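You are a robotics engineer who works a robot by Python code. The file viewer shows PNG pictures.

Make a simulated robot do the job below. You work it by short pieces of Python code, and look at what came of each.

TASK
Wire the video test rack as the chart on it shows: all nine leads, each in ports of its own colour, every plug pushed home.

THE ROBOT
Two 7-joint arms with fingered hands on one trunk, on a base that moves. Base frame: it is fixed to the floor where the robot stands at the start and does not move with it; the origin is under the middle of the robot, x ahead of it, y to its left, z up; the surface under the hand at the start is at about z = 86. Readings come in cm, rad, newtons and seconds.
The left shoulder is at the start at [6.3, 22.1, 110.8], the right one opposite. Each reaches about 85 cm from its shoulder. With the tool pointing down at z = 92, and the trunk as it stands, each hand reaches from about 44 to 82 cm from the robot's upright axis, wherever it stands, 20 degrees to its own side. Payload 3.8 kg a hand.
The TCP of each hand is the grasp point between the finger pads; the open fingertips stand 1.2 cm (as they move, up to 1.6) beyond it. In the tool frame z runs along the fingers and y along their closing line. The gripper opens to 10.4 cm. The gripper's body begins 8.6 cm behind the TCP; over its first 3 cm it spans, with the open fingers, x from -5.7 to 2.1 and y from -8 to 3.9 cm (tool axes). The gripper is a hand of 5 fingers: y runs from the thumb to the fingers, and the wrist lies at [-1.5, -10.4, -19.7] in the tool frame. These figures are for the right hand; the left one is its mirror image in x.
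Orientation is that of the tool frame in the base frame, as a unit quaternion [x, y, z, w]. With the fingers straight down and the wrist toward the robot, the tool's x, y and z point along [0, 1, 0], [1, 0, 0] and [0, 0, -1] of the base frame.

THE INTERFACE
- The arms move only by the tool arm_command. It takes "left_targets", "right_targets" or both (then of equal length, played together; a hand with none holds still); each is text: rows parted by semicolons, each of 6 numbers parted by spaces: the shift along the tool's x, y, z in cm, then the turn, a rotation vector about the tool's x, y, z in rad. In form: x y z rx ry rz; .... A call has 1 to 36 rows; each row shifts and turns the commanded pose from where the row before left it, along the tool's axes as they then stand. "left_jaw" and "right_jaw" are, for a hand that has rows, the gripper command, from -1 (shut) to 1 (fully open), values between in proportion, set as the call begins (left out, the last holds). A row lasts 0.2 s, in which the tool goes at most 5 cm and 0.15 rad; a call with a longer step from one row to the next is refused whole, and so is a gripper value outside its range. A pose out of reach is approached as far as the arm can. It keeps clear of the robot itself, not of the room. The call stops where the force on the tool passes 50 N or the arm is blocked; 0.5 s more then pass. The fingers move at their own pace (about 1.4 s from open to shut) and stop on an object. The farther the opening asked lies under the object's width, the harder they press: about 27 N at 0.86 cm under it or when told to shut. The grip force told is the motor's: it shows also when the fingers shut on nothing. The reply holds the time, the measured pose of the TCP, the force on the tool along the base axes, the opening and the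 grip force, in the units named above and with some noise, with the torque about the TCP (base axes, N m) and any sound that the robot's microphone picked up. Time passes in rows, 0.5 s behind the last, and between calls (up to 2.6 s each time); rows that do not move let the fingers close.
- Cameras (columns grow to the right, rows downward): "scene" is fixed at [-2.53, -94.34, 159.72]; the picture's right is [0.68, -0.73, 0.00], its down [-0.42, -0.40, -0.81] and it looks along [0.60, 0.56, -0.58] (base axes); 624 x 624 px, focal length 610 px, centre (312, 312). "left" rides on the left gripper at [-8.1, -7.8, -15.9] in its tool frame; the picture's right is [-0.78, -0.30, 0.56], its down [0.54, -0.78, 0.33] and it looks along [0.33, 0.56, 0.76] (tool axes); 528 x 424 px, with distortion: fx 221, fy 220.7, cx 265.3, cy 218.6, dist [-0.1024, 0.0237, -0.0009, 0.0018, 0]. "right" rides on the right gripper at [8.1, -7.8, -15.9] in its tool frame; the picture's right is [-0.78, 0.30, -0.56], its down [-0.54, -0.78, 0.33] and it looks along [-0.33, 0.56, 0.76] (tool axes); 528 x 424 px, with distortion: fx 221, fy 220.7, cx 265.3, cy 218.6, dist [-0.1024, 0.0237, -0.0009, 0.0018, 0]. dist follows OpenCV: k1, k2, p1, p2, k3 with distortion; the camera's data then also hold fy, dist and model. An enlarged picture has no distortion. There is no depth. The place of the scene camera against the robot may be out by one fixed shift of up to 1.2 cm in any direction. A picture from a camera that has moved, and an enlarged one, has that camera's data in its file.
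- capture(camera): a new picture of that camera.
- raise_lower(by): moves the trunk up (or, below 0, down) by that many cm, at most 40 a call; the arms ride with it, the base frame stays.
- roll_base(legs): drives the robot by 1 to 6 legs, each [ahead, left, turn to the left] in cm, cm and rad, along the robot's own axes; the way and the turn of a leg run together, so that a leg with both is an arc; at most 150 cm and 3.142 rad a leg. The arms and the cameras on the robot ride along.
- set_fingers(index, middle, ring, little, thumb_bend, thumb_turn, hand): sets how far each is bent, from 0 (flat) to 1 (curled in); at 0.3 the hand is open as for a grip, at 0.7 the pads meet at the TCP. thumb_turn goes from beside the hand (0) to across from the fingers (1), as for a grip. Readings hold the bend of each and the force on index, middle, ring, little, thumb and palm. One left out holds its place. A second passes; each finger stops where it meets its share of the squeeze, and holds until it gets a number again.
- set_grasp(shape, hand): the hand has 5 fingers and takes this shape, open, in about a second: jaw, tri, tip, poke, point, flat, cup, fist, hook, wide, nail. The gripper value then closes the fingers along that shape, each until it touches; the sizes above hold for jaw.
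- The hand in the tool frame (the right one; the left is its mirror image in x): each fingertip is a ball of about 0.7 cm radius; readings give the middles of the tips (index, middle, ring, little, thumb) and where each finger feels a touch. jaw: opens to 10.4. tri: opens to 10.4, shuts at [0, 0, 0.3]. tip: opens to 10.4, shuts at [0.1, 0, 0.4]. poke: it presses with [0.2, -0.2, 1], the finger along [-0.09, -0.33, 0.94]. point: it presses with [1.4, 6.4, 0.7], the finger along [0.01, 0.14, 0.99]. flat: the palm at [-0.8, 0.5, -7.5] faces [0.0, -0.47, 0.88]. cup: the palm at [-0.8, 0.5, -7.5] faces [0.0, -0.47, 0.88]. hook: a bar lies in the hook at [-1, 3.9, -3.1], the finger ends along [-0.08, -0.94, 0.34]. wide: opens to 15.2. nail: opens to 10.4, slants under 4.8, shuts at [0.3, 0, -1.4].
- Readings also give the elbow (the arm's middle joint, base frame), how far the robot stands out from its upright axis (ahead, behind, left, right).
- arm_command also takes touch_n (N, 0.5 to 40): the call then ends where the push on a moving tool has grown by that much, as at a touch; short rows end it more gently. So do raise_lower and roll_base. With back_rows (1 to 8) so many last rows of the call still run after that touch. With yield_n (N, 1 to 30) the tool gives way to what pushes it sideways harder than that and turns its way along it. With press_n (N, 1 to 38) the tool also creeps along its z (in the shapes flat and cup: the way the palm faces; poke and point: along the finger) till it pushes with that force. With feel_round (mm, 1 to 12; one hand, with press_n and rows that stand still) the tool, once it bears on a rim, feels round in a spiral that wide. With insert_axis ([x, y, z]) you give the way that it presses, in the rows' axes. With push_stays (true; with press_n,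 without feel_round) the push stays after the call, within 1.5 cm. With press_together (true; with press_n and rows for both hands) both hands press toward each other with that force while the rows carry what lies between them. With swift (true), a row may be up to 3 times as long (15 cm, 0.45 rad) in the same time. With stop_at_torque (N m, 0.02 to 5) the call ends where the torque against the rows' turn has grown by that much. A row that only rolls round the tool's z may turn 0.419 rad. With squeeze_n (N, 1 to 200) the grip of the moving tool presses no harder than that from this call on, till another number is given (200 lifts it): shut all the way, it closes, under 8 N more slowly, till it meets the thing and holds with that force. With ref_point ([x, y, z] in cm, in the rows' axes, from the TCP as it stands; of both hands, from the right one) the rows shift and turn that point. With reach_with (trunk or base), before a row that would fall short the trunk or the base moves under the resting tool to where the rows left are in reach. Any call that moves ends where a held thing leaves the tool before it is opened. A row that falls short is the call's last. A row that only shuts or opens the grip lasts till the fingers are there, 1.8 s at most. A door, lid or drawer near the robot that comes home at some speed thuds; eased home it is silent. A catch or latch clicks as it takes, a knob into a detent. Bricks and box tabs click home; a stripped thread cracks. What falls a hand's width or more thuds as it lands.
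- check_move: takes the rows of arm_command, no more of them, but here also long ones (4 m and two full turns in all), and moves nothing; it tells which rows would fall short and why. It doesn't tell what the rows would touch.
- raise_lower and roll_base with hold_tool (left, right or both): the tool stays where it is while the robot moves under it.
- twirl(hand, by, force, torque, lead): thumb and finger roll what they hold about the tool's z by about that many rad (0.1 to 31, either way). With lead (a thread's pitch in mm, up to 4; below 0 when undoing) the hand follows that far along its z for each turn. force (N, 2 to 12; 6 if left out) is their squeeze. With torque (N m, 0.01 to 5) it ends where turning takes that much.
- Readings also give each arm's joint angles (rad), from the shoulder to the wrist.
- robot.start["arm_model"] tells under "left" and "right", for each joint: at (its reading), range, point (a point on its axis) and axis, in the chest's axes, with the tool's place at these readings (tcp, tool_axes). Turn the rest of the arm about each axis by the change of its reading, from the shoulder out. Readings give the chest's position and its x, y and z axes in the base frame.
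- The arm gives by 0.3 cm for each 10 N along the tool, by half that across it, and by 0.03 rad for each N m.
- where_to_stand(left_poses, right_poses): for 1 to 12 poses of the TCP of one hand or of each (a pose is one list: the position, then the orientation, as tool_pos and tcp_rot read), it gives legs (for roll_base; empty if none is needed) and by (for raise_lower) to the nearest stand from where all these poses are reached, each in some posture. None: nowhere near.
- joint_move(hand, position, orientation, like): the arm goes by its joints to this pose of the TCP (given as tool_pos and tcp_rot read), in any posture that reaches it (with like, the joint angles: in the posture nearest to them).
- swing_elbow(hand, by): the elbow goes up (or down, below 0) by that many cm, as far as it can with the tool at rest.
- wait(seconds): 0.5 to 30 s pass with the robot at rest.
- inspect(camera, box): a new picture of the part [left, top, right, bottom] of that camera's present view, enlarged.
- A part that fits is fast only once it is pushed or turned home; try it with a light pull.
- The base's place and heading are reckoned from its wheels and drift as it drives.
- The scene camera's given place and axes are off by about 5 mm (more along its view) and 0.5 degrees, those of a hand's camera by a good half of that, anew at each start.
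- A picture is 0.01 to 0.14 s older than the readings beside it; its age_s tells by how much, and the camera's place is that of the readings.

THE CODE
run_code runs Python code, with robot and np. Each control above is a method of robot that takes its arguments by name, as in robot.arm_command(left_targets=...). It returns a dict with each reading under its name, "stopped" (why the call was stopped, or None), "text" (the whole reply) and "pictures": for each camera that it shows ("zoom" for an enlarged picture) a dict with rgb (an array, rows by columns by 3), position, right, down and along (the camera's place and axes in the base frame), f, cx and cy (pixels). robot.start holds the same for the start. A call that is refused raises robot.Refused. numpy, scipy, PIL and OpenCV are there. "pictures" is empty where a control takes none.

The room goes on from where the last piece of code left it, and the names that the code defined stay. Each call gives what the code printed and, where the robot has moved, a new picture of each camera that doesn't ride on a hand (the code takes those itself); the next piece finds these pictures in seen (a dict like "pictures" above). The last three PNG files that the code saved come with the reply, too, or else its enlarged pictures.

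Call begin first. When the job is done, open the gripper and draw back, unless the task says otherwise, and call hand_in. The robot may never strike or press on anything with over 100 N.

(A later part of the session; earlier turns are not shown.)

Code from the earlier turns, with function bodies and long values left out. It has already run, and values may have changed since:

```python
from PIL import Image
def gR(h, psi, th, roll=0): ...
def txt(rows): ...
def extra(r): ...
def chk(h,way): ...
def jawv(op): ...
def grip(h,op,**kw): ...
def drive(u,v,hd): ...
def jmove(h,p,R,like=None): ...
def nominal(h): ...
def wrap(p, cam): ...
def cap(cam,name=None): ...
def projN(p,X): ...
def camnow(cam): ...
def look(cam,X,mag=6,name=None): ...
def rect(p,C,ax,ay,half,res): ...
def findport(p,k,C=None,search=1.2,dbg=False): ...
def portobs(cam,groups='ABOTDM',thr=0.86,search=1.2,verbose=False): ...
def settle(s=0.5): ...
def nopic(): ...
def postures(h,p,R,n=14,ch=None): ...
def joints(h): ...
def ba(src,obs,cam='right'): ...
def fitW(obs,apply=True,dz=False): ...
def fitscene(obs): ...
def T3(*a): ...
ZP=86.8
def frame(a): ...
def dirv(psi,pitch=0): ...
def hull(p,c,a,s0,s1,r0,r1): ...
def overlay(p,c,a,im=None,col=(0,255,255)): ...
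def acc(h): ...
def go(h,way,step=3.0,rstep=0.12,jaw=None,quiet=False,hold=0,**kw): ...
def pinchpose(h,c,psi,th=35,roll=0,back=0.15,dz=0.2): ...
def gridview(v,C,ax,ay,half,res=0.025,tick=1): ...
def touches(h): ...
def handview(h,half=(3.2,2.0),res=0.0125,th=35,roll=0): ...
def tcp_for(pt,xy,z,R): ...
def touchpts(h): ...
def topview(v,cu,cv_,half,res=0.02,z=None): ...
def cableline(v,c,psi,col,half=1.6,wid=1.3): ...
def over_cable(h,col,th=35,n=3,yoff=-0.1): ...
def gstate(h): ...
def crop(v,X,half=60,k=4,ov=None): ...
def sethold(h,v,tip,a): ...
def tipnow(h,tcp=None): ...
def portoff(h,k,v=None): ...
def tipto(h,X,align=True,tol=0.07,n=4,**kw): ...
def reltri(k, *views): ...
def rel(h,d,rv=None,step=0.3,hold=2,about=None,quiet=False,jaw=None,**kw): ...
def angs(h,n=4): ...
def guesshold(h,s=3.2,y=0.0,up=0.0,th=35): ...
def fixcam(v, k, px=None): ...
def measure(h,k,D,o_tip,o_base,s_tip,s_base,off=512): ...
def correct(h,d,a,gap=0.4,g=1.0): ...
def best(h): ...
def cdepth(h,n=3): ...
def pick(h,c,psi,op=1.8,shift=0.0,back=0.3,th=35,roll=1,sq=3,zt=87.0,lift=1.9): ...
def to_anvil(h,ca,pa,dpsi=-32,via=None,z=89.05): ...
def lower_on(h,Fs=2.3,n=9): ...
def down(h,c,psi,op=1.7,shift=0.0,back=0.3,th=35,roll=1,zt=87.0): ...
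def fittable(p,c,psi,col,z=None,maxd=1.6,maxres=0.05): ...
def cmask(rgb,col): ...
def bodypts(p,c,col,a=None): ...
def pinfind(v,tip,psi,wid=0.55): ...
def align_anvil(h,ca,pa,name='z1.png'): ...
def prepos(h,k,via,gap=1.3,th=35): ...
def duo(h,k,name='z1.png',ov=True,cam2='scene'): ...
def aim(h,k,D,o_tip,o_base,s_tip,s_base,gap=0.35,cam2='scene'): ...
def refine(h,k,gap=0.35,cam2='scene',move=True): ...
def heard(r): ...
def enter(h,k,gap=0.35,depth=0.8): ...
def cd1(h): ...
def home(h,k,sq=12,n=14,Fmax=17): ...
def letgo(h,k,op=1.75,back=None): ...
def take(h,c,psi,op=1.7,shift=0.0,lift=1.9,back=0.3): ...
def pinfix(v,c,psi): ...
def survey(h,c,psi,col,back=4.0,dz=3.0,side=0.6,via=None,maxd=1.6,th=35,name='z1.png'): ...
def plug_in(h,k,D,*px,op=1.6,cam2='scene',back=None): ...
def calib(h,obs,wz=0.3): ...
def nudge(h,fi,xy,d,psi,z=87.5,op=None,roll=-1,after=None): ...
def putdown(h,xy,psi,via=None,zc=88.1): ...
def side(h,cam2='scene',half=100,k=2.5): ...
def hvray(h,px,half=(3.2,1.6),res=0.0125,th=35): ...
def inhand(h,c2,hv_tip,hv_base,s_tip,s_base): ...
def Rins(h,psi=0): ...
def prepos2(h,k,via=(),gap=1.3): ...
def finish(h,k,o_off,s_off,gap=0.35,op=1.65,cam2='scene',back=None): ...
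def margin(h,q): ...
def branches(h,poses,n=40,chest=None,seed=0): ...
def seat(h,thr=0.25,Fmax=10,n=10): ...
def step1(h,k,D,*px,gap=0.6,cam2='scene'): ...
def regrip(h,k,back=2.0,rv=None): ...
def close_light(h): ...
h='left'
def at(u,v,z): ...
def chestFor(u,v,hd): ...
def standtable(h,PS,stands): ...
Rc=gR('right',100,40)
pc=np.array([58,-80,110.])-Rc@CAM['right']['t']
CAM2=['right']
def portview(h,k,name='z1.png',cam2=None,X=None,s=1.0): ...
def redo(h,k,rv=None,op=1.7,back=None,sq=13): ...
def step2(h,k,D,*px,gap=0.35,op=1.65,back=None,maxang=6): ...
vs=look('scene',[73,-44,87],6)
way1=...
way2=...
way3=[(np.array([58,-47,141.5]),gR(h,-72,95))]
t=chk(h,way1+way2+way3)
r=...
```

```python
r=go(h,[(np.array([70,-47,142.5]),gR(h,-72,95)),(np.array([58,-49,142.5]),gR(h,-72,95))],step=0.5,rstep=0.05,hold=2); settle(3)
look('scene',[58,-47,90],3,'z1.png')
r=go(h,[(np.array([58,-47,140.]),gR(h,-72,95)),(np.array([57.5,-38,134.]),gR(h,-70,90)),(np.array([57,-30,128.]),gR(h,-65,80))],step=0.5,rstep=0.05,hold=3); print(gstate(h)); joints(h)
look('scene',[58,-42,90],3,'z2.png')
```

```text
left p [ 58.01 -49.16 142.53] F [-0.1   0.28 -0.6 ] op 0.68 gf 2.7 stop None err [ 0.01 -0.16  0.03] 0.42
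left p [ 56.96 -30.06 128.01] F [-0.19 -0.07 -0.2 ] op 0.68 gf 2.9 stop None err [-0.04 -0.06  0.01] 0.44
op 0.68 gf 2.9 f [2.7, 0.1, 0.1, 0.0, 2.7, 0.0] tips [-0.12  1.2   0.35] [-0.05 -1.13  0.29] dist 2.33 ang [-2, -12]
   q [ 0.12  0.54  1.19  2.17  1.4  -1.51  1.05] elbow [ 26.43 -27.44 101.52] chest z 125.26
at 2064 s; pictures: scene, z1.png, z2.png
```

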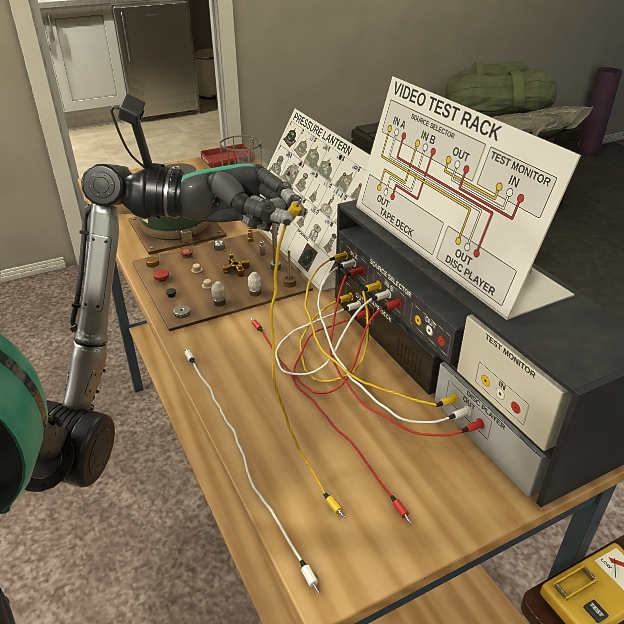

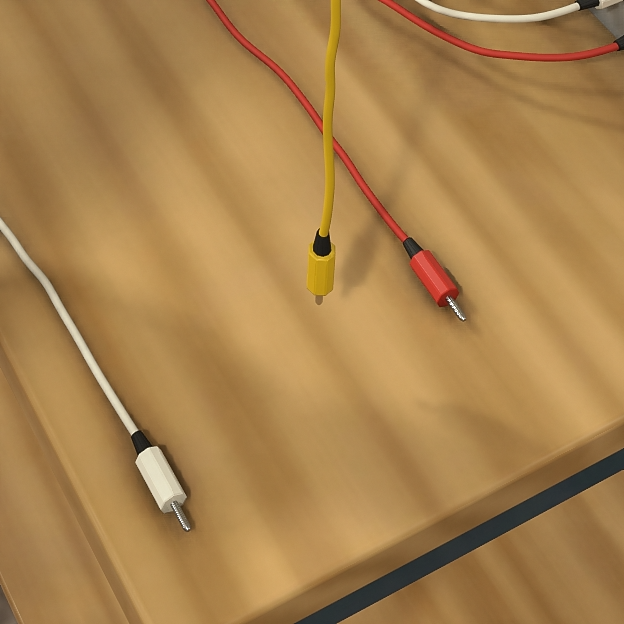

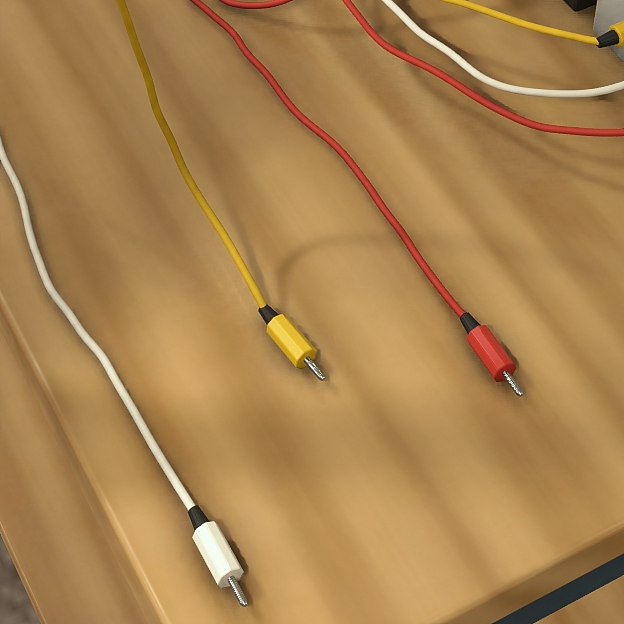

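```python
k='Oy'
way=[(np.array([57,-22,116.]),gR(h,-55,58)),(np.array([62,-19,107.]),gR(h,-35,42)),(np.array([70,-21,102.5]),gR(h,-15,37))]
print(chk(h,way).split('\n')[0])
r=go(h,way,step=0.8,rstep=0.05,hold=2); print(gstate(h)); joints(h)
r=go('right',[(np.array([44,-104,112.]),gR('right',50,35)),(np.array([56,-84,104.]),gR('right',75,38)),(pc+[0,0,4],Rc),(pc+[0,0,3],Rc)],step=2.5,rstep=0.1,hold=3); joints('right')
prepos(h,k,via=[],gap=1.6); joints(h)
D=duo(h,k,cam2='scene'); D2=duo(h,k,name='z2.png',cam2='right')
```

```text
every row is in reach
left p [ 69.92 -21.04 102.54] F [ 0.19 -0.78 -0.4 ] op 0.68 gf 3.1 stop None err [-0.08 -0.04  0.04] 0.35
op 0.68 gf 3.1 f [2.7, 0.0, 0.1, 0.0, 2.7, 0.0] tips [-0.09  1.12  0.37] [-0.05 -1.13  0.29] dist 2.25 ang [-3, -8]
   q [ 0.09  0.53  0.56  1.91  0.03 -1.43  1.42] elbow [ 26.31 -28.82 100.92] chest z 125.23
right p [ 65.38 -74.29  95.08] F [0.06 0.13 0.3 ] op 1.59 gf 0.1 stop None err [-0.05  0.09 -0.12] 0.37
   q [ 0.9   0.1  -0.67  1.02  1.2  -1.03  0.08] elbow [ 24.48 -93.32 107.57] chest z 125.19
left p [ 79.06 -22.6   99.06] F [0.26 0.74 0.3 ] op 0.68 gf 3.1 stop None err [ 0.19  0.04 -0.17] 0.36
op 0.68 gf 3.1 f [2.8, 0.0, 0.1, 0.1, 2.7, 0.0] tips [-0.09  1.12  0.37] [-0.05 -1.13  0.29] dist 2.25 ang [-13, -9]
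   q [ 0.48  0.52  0.24  1.43 -0.29 -1.43  1.71] elbow [ 35.15 -32.95 103.84] chest z 125.21
at 2086 s; pictures: scene, z1.png, z2.png
```

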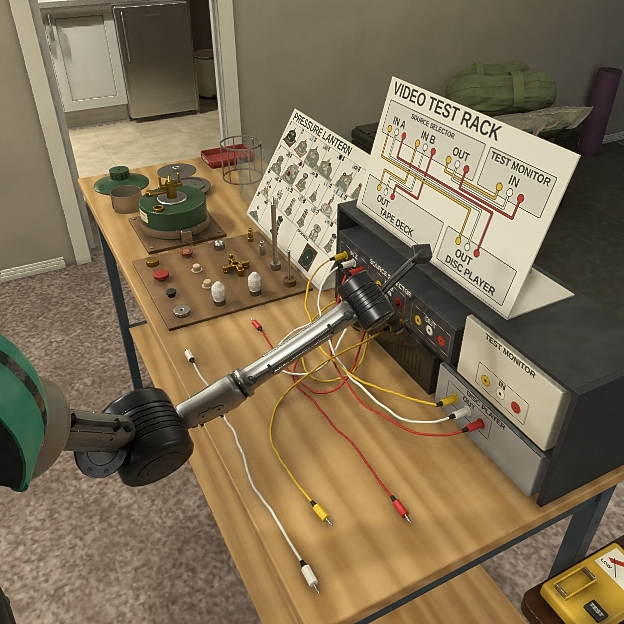

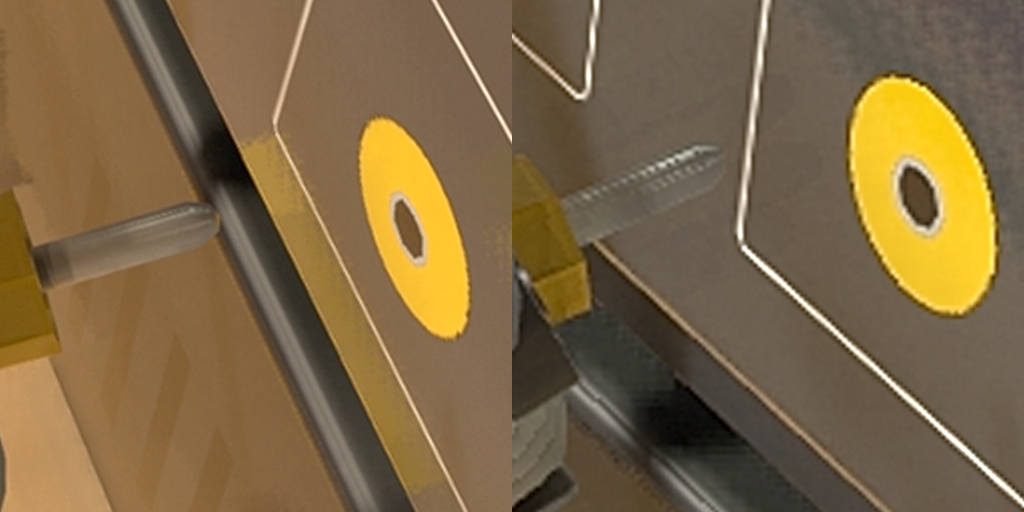

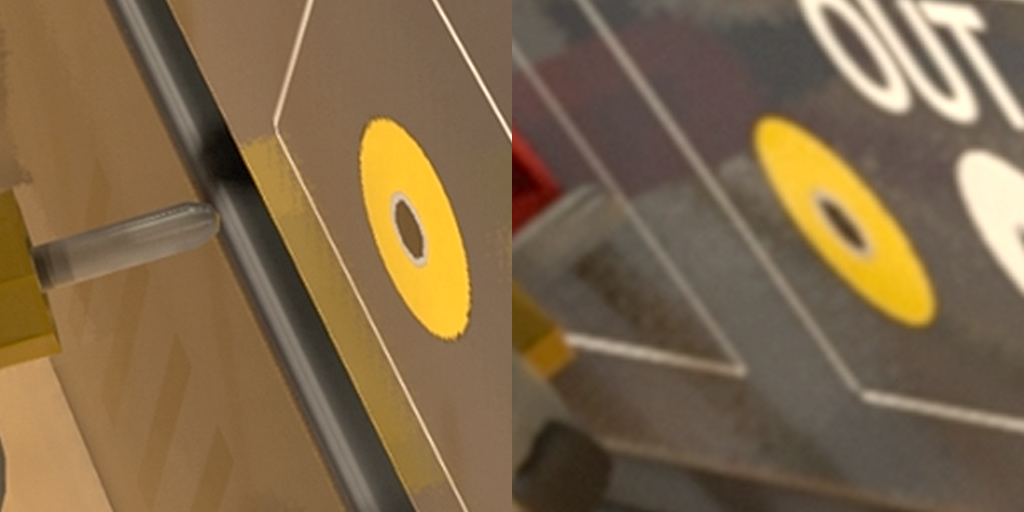

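```python
CAM2[0]='scene'
try:
    D=step1(h,k,D,(220,220),(40,268),(726,163),(571,224),cam2='scene')
except Exception as e: print('ERR',e)
```

```text
tip-hole [-1.59  0.2   0.69] miss 0.01 yaw -5.8 pitch 9.5 camfix [0.08 0.12 0.08] [ 0. -0. -0.]
in tool (array([-2.85, -0.1 ,  1.11]), array([-0.9 , -0.09,  0.43]))
   [ 79.92 -23.04  99.  ] F [ 0.06 -0.73  0.3 ] 2.8 2.6
op 0.68 gf 3.7 f [2.8, 0.0, 0.0, 0.0, 2.6, 0.1] tips [-0.09  1.12  0.37] [-0.05 -1.13  0.29] dist 2.25 ang [-11, 0]
   q [ 0.71  0.52  0.14  1.19 -0.38 -1.57  1.7 ] elbow [ 39.6  -34.99 106.89] chest z 125.21
at 2091 s; pictures: scene, z1.png
```

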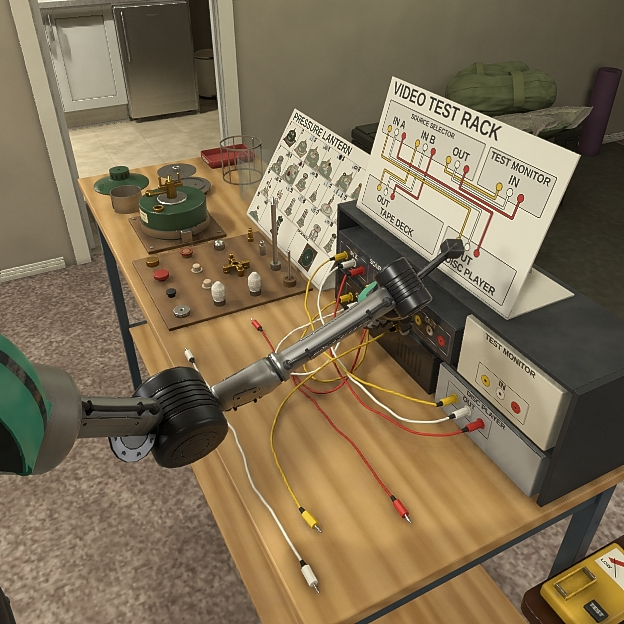

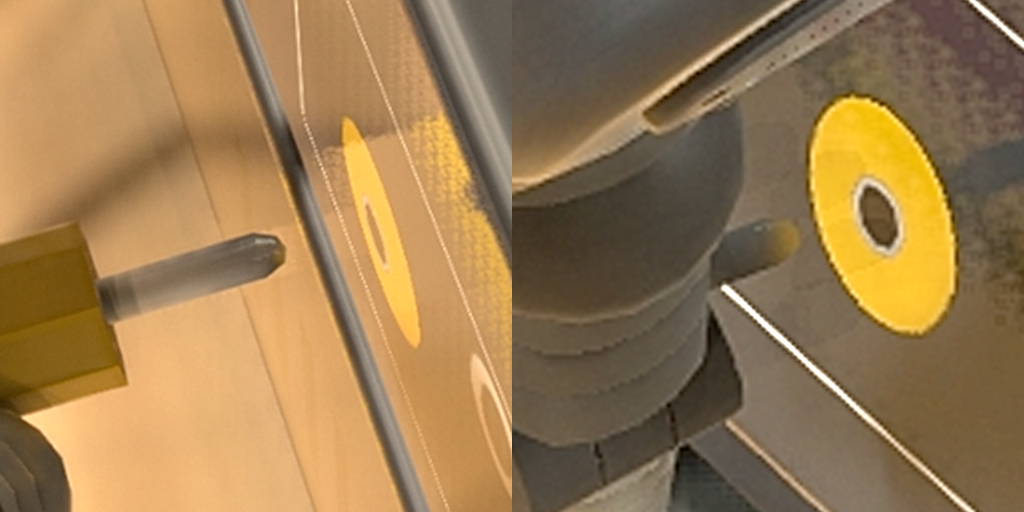

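```python
try:
    print(step2(h,k,D,(286,251),(106,299),(800,235),(714,265),op=1.7))
except Exception as e: print('ERR',e)
```

```text
tip-hole [-0.69  0.02  0.05] miss 0.01 yaw -0.9 pitch 1.9 camfix [0.09 0.08 0.05] [ 0. -0. -0.]
in tool (array([-2.86, -0.1 ,  1.11]), array([-0.91, -0.11,  0.4 ]))
  depth -0.15 [ 0.03 -0.09 -0.1 ] 2.6 2.7
  depth 0.05 [ 0.09  0.03 -0.5 ] 2.7 2.7
  depth 0.25 [-1.74  0.1  -0.6 ] 2.9 2.8
  depth 0.45 [-2.13  0.27 -0.5 ] 5.4 5.2
  depth 0.65 [-3.83 -0.04 -0.5 ] 5.6 5.0
op 0.67 gf 6.1 f [5.6, 0.0, 0.0, 0.1, 5.0, 0.0] tips [-0.09  1.12  0.37] [ 0.   -1.09  0.29] dist 2.21 ang [-19, -5] 0.16436
   [-4.47 -0.6   0.  ] 10.8 10.8 0.25
   [-4.34 -0.66  0.3 ] 10.8 10.8 0.16
   [-5.97 -0.3  -0.1 ] 10.6 10.9 0.19
   [-6.96  0.07  0.1 ] 10.7 10.8 0.17
   [-7.93 -1.35  0.  ] 11.2 11.8 0.18
   [-8.06 -0.12  0.5 ] 11.3 11.4 0.18
   [-10.5   -1.03  -0.1 ] 11.4 12.0 0.18
   [-13.02  -0.58  -1.4 ] 11.3 12.0 0.19
   [-10.08  -0.45   0.1 ] 11.2 12.3 0.18
  ! ['heard: snap']
   [-11.98  -1.37  -0.5 ] 11.0 12.4 0.21
 open [-0.35  0.08  0.  ] [0.1, 0.0, 0.0, 0.1, 0.0, 0.0]
True
at 2130 s; pictures: scene, z2.png, z3.png
```

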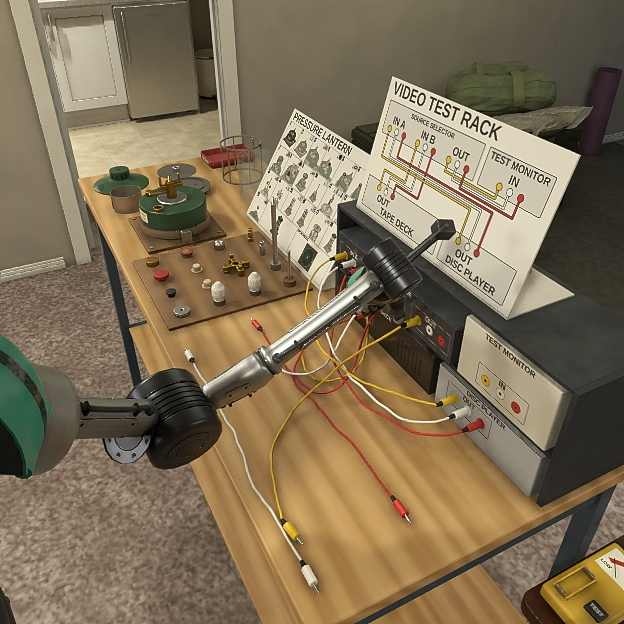

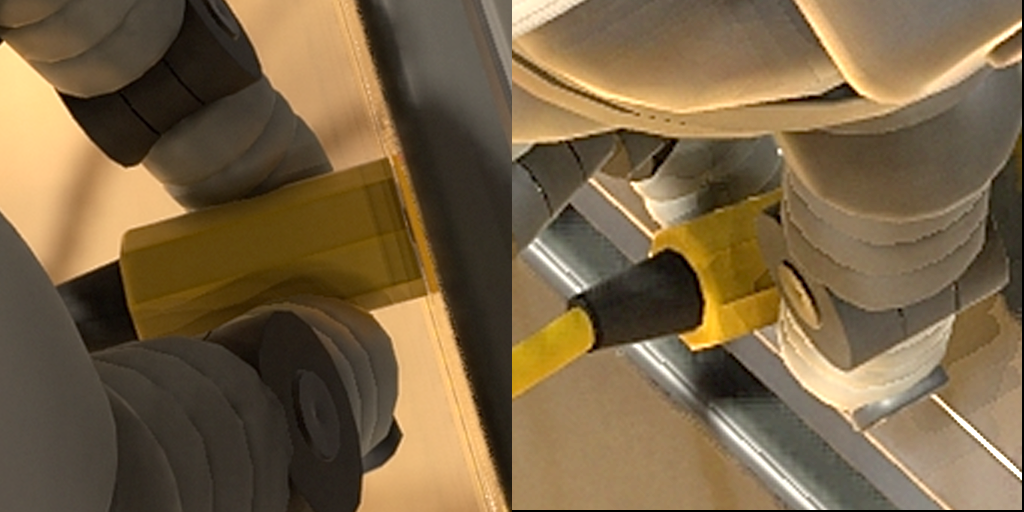

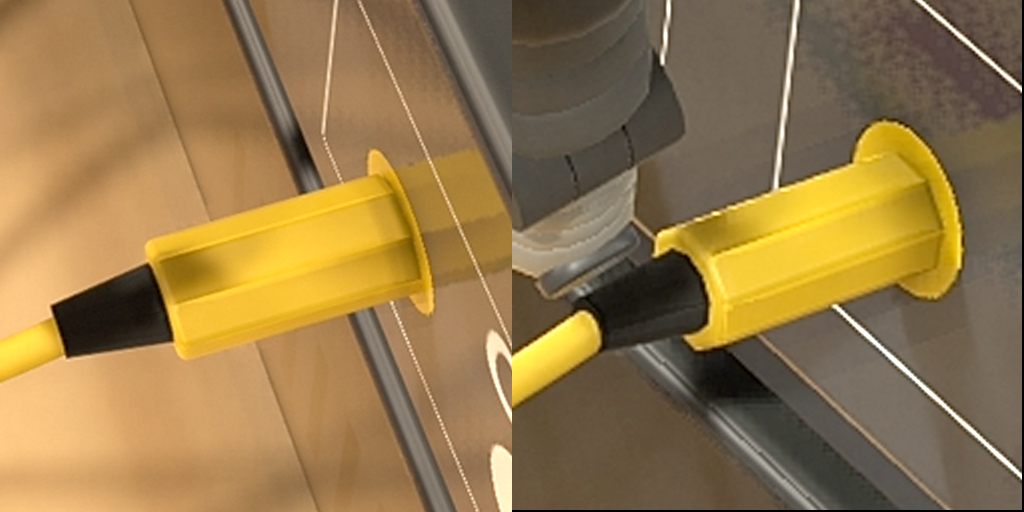

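```python
p,R=acc(h)
go(h,[(p+[-3,-1,3],R),(np.array([64,-32,104.]),gR(h,-55,35)),(np.array([54,-36,98.]),gR(h,-85,35))],step=2,rstep=0.1,hold=1); joints(h)
v=look(h,[51,-42,ZP],3.5); Image.fromarray(topview(v,51,-43,(8,6),0.025)).save('z1.png')
vs=look('scene',[51,-42,87],5,'z2.png')
try: c,psi=fittable(v,[51.3,-41.5],-85,'y',maxd=2.5)
except Exception as e: print('ERR',e)
```

```text
left p [ 54.17 -36.07  98.09] F [0.14 1.33 0.1 ] op 1.54 gf 0.0 stop None err [ 0.17 -0.07  0.09] 0.54
   q [-0.3   0.27  0.85  2.23  1.05 -1.42  0.25] elbow [ 13.68 -31.11  98.5 ] chest z 125.42
plug y [ 50.54 -42.45  86.8 ] psi -79.7 res 0.061
ERR poor fit
at 2135 s; pictures: scene, z2.png, z1.png
```

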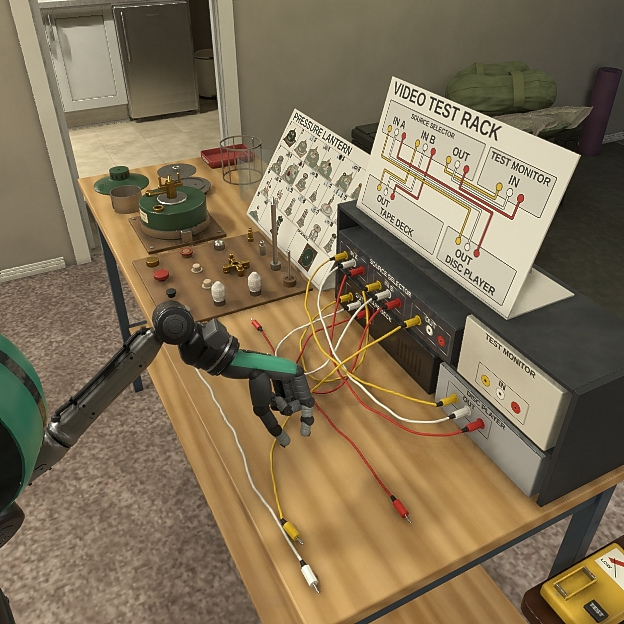

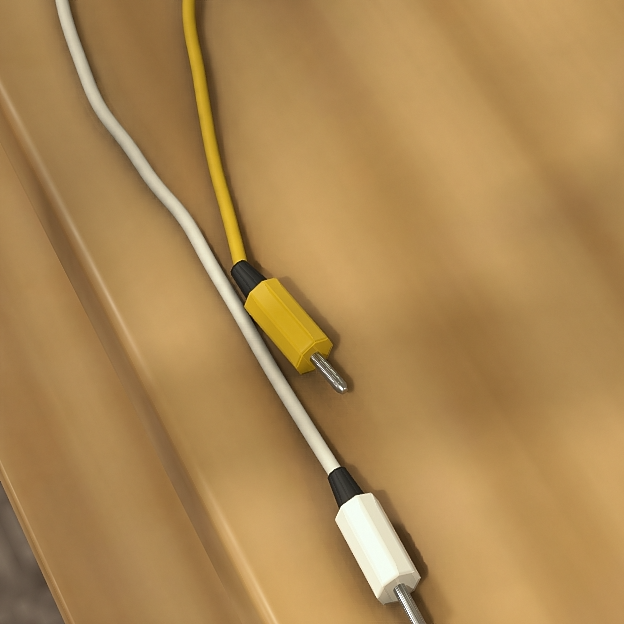

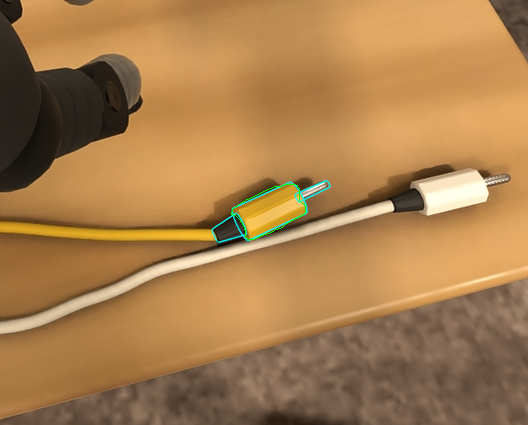

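```python
try:
    c,psi=survey(h,[50.55,-42.3],-80,'y',back=3.0,dz=4.0); joints(h)
    v=look(h,[49.7,-49.5,ZP],4.5); ca,pa=fittable(v,[49.7,-49.5],-90,'w'); ca=pinfix(v,ca,pa); print(c,psi,ca,pa)
    print(chk(h,[(np.array([50.5,-42,87]),gR(h,psi,35)),(np.array([49.7,-49.3,88]),gR(h,pa+23,35))]).split('\n')[0])
    take(h,c,psi-3,op=2.0,back=0.2,shift=-0.1)
    look('right',[50.5,-42,88],4,'z3.png')
except Exception as e: print('ERR',e)
```

```text
plug y [ 50.42 -42.52  86.8 ] psi -79.4 res 0.015
  pin says 0.00
   q [-0.64  0.17  0.7   2.32  0.99 -1.05  0.28] elbow [  4.52 -30.82 101.64] chest z 125.38
plug w [ 49.65 -49.81  86.8 ] psi -89.9 res 0.025
  pin says -0.27
[ 50.42 -42.52  86.8 ] -79.42860899232585 [ 49.65 -49.55  86.8 ] -89.90150097855485
every row is in reach
  ! ["stopped in row 7 (left hand): the force on the tool changed by as much as was asked; the commanded pose now lies on the row's line, as far along as the tool got"]
 down z 87.30 [-0.61 -0.65  0.9 ] [1.3, 0.0, 0.1, 0.1, 0.0, 0.1]
 close 0.7 [-0.44  0.05  0.8 ] op 1.74 gf 3.3 f [0.5, 0.0, 0.0, 0.0, 0.4, 0.1] tips [-0.06  1.22  0.26] [-0.13 -1.29  0.23] dist 2.51 ang [10, 25] 0.32577999999999996
 close 0.6 [-1.05  0.25  1.6 ] op 1.09 gf 3.4 f [2.3, 0.1, 0.1, 0.0, 3.8, 0.1] tips [-0.12  1.17  0.4 ] [-0.11 -1.23  0.3 ] dist 2.40 ang [8, 54] 0.5004474999999999
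 held op 1.09 gf 3.0 f [2.4, 0.0, 0.1, 0.0, 2.7, 0.0] tips [-0.12  1.17  0.4 ] [-0.04 -1.21  0.3 ] dist 2.38 ang [18, 13] 0.37943499999999997
at 2150 s; pictures: scene, z1.png, z2.png, z3.png
```

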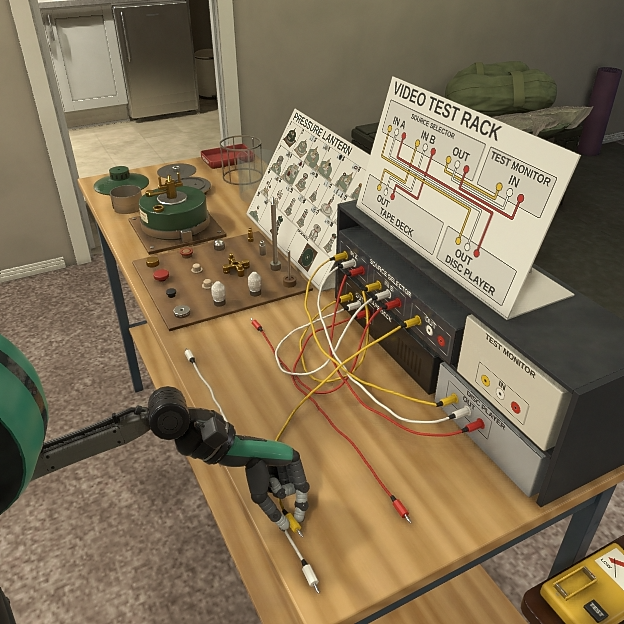

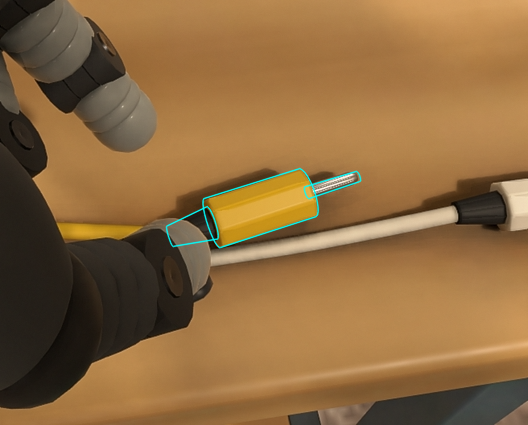

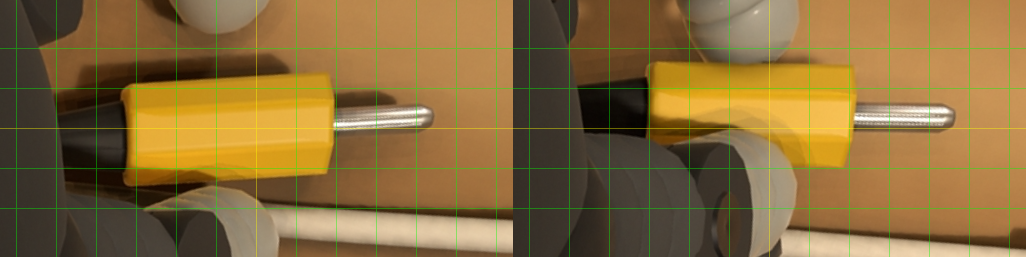

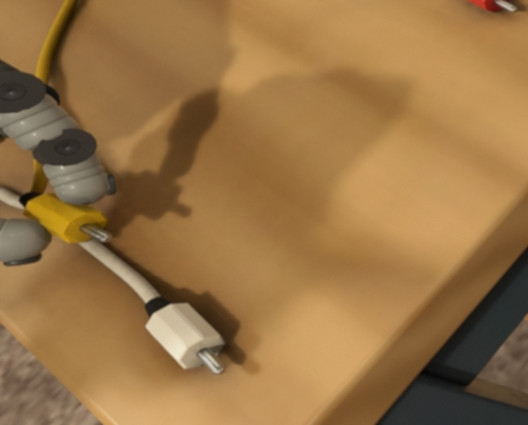

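```python
try:
    v=look(h,ca,4.5); ca,pa=fittable(v,ca[:2],pa,'w'); ca=pinfix(v,ca,pa); print(ca,pa)
    im=to_anvil(h,ca,pa,dpsi=-23); align_anvil(h,ca,pa); cd=cdepth(h,2); print(gstate(h),cd); joints(h)
    if cd is not None and cd<0.6: seat(h,thr=0.27)
except Exception as e: print('ERR',e)
print(best(h)[0],gstate(h))
```

```text
plug w [ 49.82 -49.85  86.8 ] psi -92.2 res 0.025
  pin says -0.25
[ 49.83 -49.6   86.8 ] -92.16966180556344
 over anvil [-0.    0.03 -0.03] op 1.08 gf 2.8 f [2.4, 0.0, 0.0, 0.1, 2.7, 0.1] tips [-0.12  1.17  0.4 ] [-0.04 -1.21  0.3 ] dist 2.38 ang [18, 14]
 anvil off [0.04 0.05 0.  ]
op 1.08 gf 3.0 f [2.4, 0.1, 0.1, 0.0, 2.6, 0.0] tips [-0.12  1.17  0.4 ] [-0.04 -1.21  0.3 ] dist 2.38 ang [11, 19] 0.412825
   q [-0.67  0.2   0.24  2.43  0.27 -0.89  0.93] elbow [  4.52 -30.88 101.89] chest z 125.32
 on anvil i 3 z 88.24 [-0.07 -0.67  2.4 ] op 1.09 gf 3.1 f [3.2, 0.0, 0.1, 0.1, 3.1, 0.1] tips [-0.12  1.17  0.4 ] [-0.04 -1.21  0.3 ] dist 2.38 ang [15, 17]
   [-0.21 -0.29  3.2 ] 3.4 0.3625183333333333
   [ 0.96 -0.28  5.6 ] 4.0 0.36116499999999996
   [-0.4  -0.36  5.6 ] 4.2 0.31828999999999996
   [ 0.95 -0.82  7.3 ] 4.6 0.2980833333333333
   [ 0.26 -0.12  6.9 ] 4.4 0.2956333333333333
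   [-0.43 -0.27  4.  ] 3.5 0.3197716666666667
   [-1.02  0.15  3.8 ] 3.2 0.3223849999999999
   [-0.73 -0.91  4.7 ] 3.1 0.314895
   [-1.12 -0.42  6.3 ] 3.1 0.3016183333333333
   [-0.48  0.14  6.4 ] 3.1 0.36099000000000003
 seated op 0.79 gf 2.5 f [2.7, 0.0, 0.0, 0.0, 2.7, 0.0] tips [-0.04  1.14  0.38] [ 0.08 -1.26  0.31] dist 2.40 ang [-8, -11] 0.20388375
[ 49.81 -49.31  88.3 ] op 0.79 gf 3.1 f [2.7, 0.0, 0.0, 0.1, 2.7, 0.0] tips [-0.04  1.14  0.38] [ 0.08 -1.26  0.31] dist 2.40 ang [-9, -11]
at 2195 s; pictures: scene, z1.png, z3.png
```

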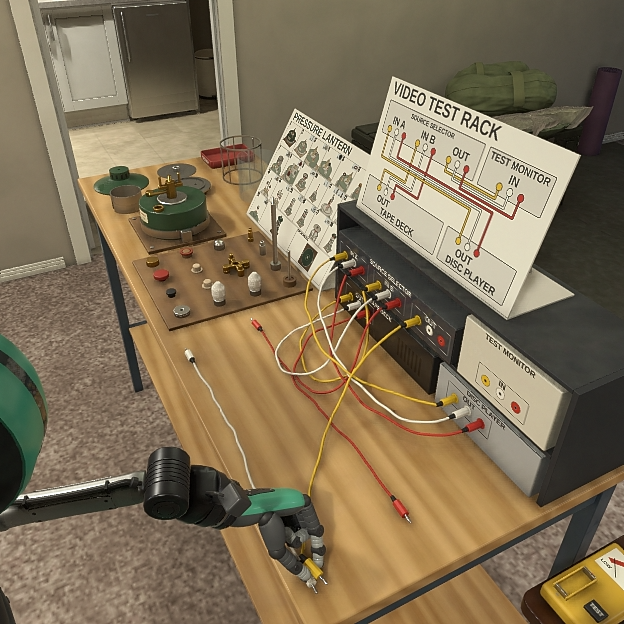

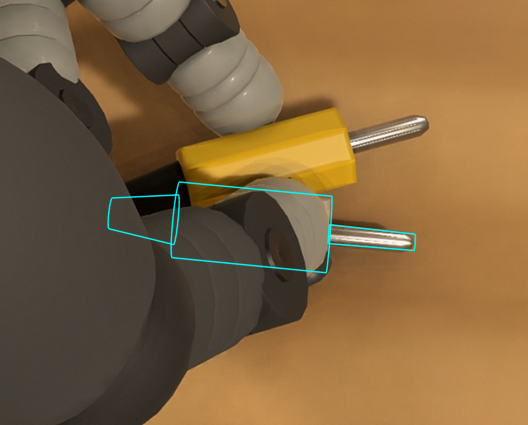

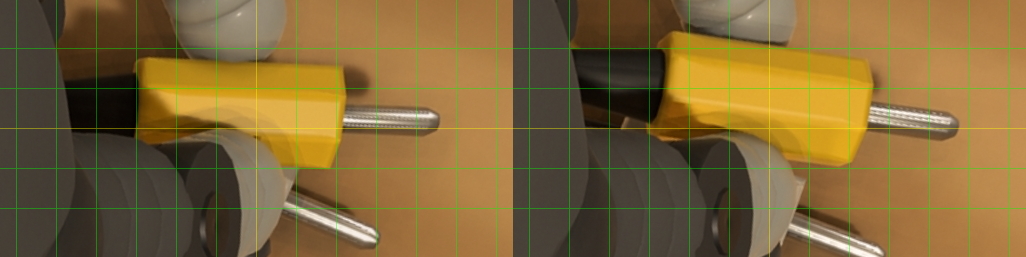

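```python
k='My'; CAM2[0]='right'
p,R=acc(h)
way=[(p+[0.5,0.5,2.5],R),(np.array([56,-42,98.]),gR(h,-62,35)),(np.array([65,-39.5,102.]),gR(h,-38,36)),(np.array([73,-40,101.5]),gR(h,-12,38))]
print(chk(h,way).split('\n')[0])
r=go(h,way,step=0.7,rstep=0.05,hold=2); print(gstate(h)); joints(h)
prepos(h,k,via=[],gap=1.5,th=40); joints(h)
D=duo(h,k,cam2='right'); cap('right','z2.png')
```

```text
every row is in reach
left p [ 72.91 -39.9  101.68] F [0.66 0.24 0.9 ] op 0.71 gf 3.2 stop None err [-0.09  0.1   0.18] 0.29
op 0.71 gf 3.2 f [3.0, 0.0, 0.0, 0.0, 3.0, 0.0] tips [-0.15  1.26  0.42] [ 0.08 -1.26  0.31] dist 2.53 ang [1, -9]
   q [ 0.34  0.38  0.03  1.89 -0.35 -1.64  1.76] elbow [ 31.51 -36.08  99.92] chest z 125.15
left p [ 79.13 -39.92  98.92] F [0.97 0.26 0.  ] op 0.71 gf 3.1 stop None err [ 0.15 -0.08 -0.04] 0.34
op 0.71 gf 3.1 f [3.0, 0.0, 0.0, 0.0, 2.8, 0.1] tips [-0.15  1.26  0.42] [ 0.08 -1.26  0.31] dist 2.53 ang [0, -8]
   q [ 0.56  0.3  -0.04  1.49 -0.53 -1.58  1.98] elbow [ 35.93 -40.16 102.37] chest z 125.15
at 2208 s; pictures: scene, z1.png, z2.png
```

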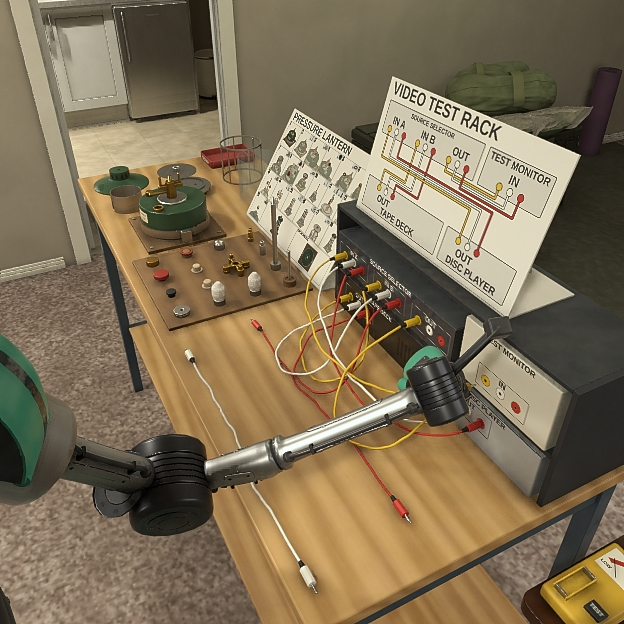

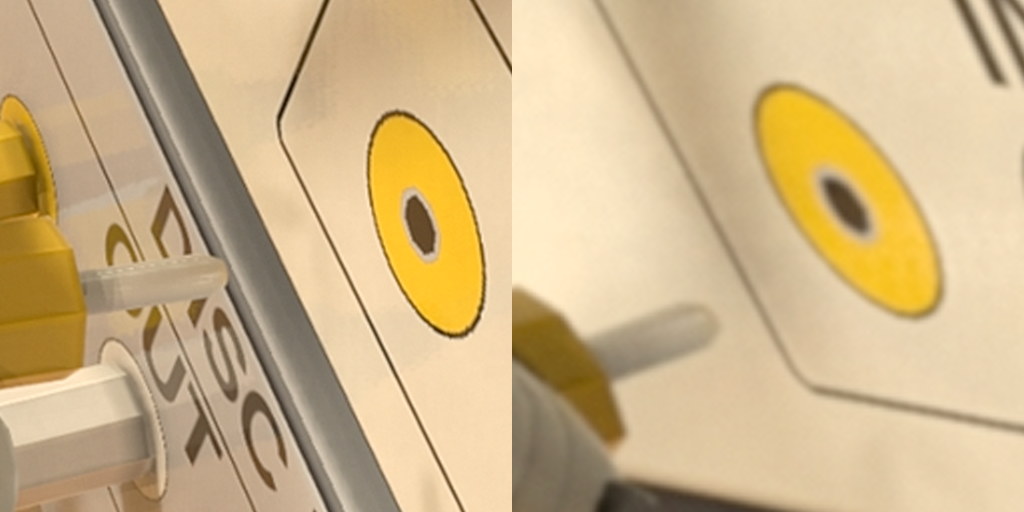

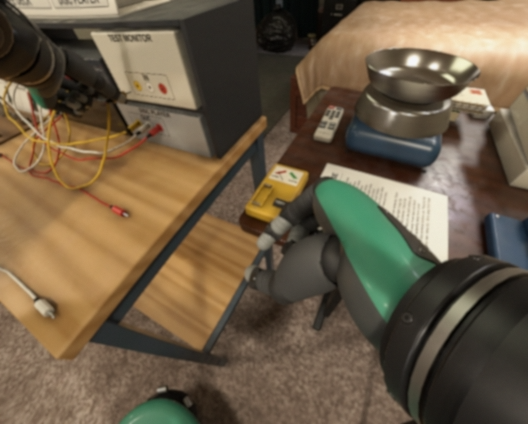

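```python
try:
    D=step1(h,k,D,(228,272),(82,291),(719,319),(600,362),cam2='right')
except Exception as e: print('ERR',e)
```

```text
tip-hole [-1.49  0.16 -0.35] miss 0.00 yaw -4.9 pitch -4.3 camfix [-0.07  0.14  0.03] [ 0.24 -0.13  0.07]
in tool (array([-2.34, -0.06,  2.1 ]), array([-0.72, -0.09,  0.69]))
   [ 80.06 -40.19  99.26] F [-0.92  0.19 -0.4 ] 3.1 2.9
op 0.71 gf 3.4 f [3.1, 0.0, 0.0, 0.1, 2.9, 0.1] tips [-0.15  1.26  0.42] [ 0.08 -1.26  0.31] dist 2.53 ang [-3, -10]
   q [ 0.6   0.27 -0.06  1.42 -0.62 -1.57  2.1 ] elbow [ 36.62 -41.35 102.36] chest z 125.16
at 2210 s; pictures: scene, z1.png
```

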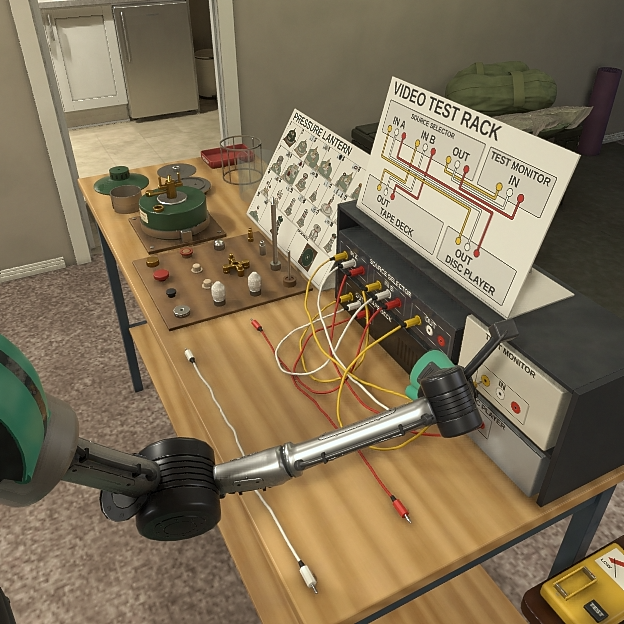

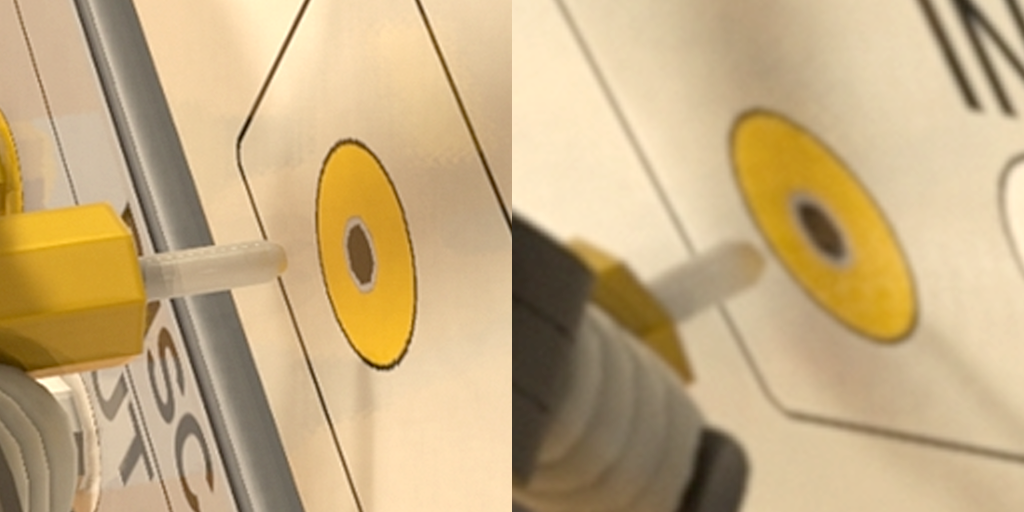

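```python
try:
    print(step2(h,k,D,(287,258),(141,279),(765,255),(657,306),op=1.7))
except Exception as e: print('ERR',e)
```

```text
tip-hole [-0.61  0.03  0.01] miss 0.01 yaw 2.1 pitch -2.2 camfix [0.05 0.1  0.07] [ 0.24 -0.13  0.07]
in tool (array([-2.34, -0.06,  2.13]), array([-0.69, -0.06,  0.72]))
  depth -0.15 [-0.21 -0.29  0.6 ] 3.1 2.9
  depth 0.05 [ 0.09  0.03 -0.3 ] 3.0 2.9
  depth 0.25 [0.32 0.87 0.8 ] 3.1 2.9
  depth 0.45 [-1.44 -0.43 -0.5 ] 4.0 3.6
  depth 0.65 [-3.26  1.03  0.5 ] 6.3 5.5
op 0.78 gf 6.0 f [6.3, 0.0, 0.0, 0.1, 5.5, 0.0] tips [-0.12  1.11  0.44] [-0.1  -1.19  0.32] dist 2.30 ang [-11, -10] 0.1407525
   [-4.8  -0.29 -0.4 ] 12.2 11.2 0.1
   [-2.96 -0.36  0.1 ] 11.5 10.9 0.11
   [-6.55  0.12 -0.7 ] 11.6 11.1 0.11
   [-8.26  0.12 -1.6 ] 11.6 11.4 0.14
no snap yet; tip depth by pose 0.96
[ 0.97 -0.6   0.2 ] op 1.86 gf 0.1 f [0.1, 0.0, 0.0, 0.0, 0.0, 0.1] tips [-0.08  1.66  0.39] [-0.04 -1.71  0.27] dist 3.37 ang []
move [0.02 0.41 0.19]
   [ 81.68 -39.9   99.16] F [ 0.22 -0.02  0.6 ] 0.0 0.1
left [-0.15  0.1   0.14]
   [ 81.5  -39.83  99.31] F [-0.15 -1.02  0.2 ] 0.1 0.4
left [-0.05 -0.07 -0.05]
[ 0.26 -0.97  0.  ] op 1.11 gf 5.7 f [3.9, 0.0, 0.0, 0.0, 5.4, 0.0] tips [-0.13  0.85  0.3 ] [ 0.01 -1.46  0.26] dist 2.31 ang [10, 0] 0.2635966666666666
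   [-1.28 -1.44  0.3 ] 10.9 12.1 0.22
   [-4.85 -0.74  0.1 ] 10.7 12.1 0.3
   [-5.92 -0.71  0.3 ] 10.8 12.1 0.29
   [-8.41 -2.06  0.3 ] 10.7 12.7 0.33
   [-10.49  -2.2    0.9 ] 11.0 12.3 0.31
   [-11.77  -1.07  -0.6 ] 11.7 12.5 0.39
   [-12.51  -0.5    0.1 ] 11.9 12.4 0.38
  ! ['heard: snap']
   [-8.89 -1.92 -0.7 ] 10.9 12.7 0.35
   [ 82.24 -39.91  99.29] F [-11.97  -0.51  -0.4 ] 11.6 12.6
 open [-0.24  0.66 -0.2 ] [0.0, 0.0, 0.0, 0.0, 0.1, 0.0]
True
at 2262 s; pictures: scene, z1.png, z2.png, z3.png
```

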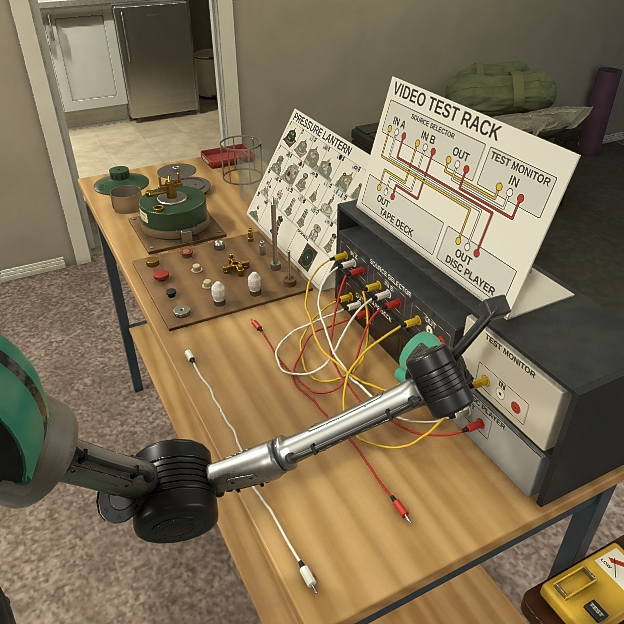

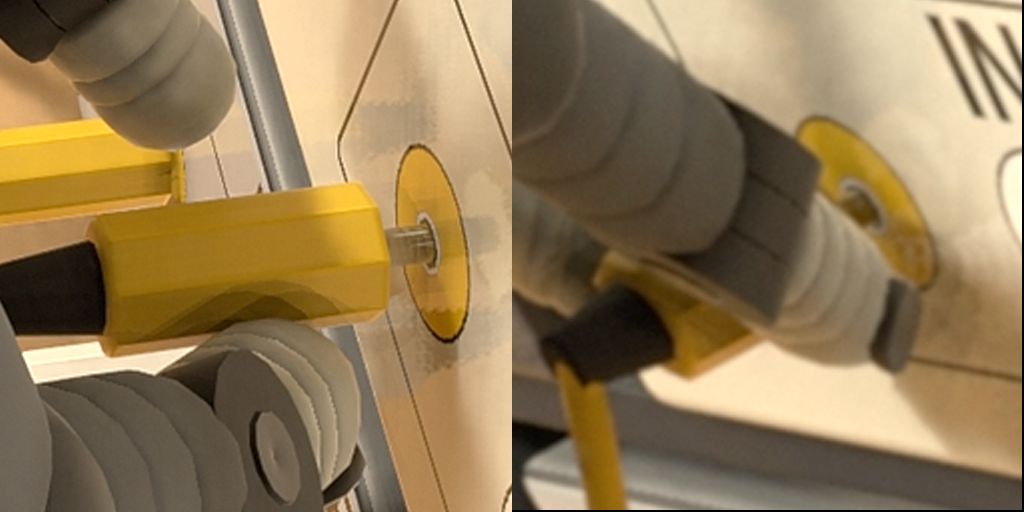

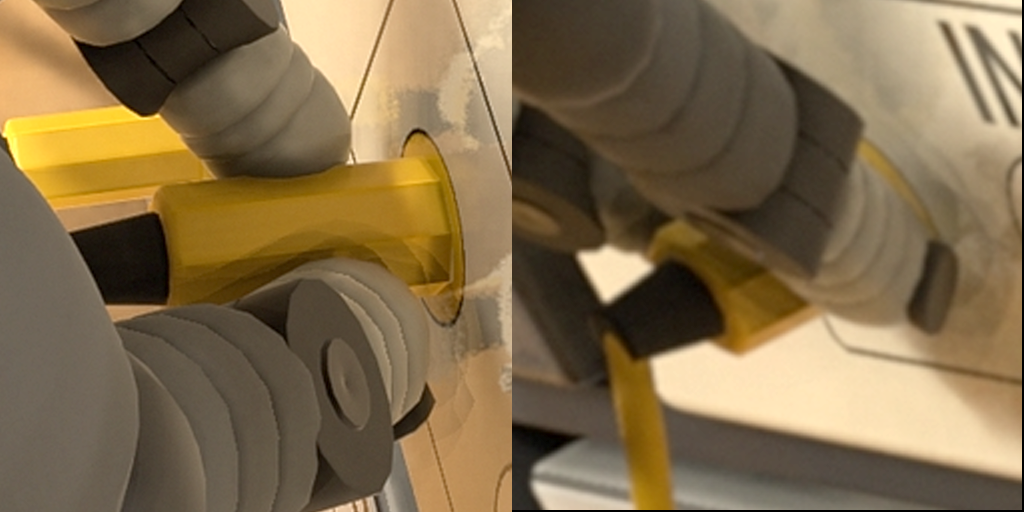

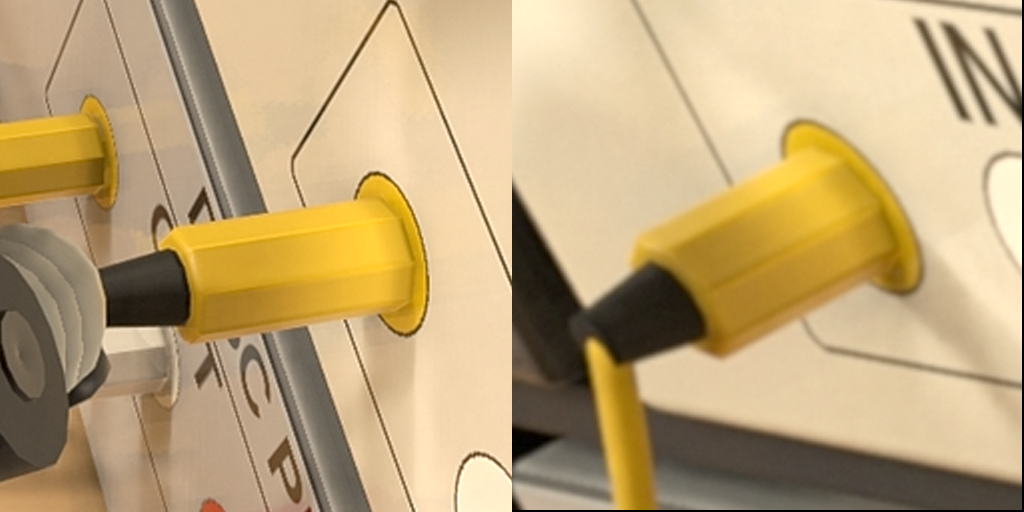

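```python
p,R=acc(h)
go(h,[(p+[-3,-1,3],R),(np.array([66,-44,104.]),gR(h,-55,35)),(np.array([58,-47,98.]),gR(h,-80,35))],step=2,rstep=0.1,hold=3); joints(h)
look('scene',[66,-22,89],2.0,'z3.png')
try:
    v=look(h,[49.8,-49.6,ZP],4.5); ca,pa=fittable(v,[49.8,-49.6],-92,'w'); ca=pinfix(v,ca,pa); Image.fromarray(overlay(v,ca,dirv(pa))).save('z2.png')
    c,psi=survey(h,[66.2,-46.3],-90,'r',back=3.0,dz=5.0); joints(h); print(c,psi,ca,pa)
except Exception as e: print('ERR',e)
```

```text
left p [ 58.14 -46.72  97.97] F [-0.37 -0.14  0.3 ] op 1.7 gf 0.1 stop None err [ 0.14  0.28 -0.03] 0.62
   q [-0.29  0.45  0.44  2.3   0.73 -1.2   0.73] elbow [ 16.54 -27.81 100.1 ] chest z 125.32
plug w [ 49.53 -49.46  86.8 ] psi -89.8 res 0.019
  pin says -0.06
plug r [ 65.82 -46.59  86.8 ] psi -90.8 res 0.023
  pin says -0.34
   q [-0.08  0.59  0.36  1.8   1.02 -1.07  0.34] elbow [ 22.95 -26.64 101.11] chest z 125.32
[ 65.83 -46.25  86.8 ] -90.79808496251863 [ 49.53 -49.4   86.8 ] -89.8178985006467
at 2268 s; pictures: scene, z3.png, z2.png, z1.png
```

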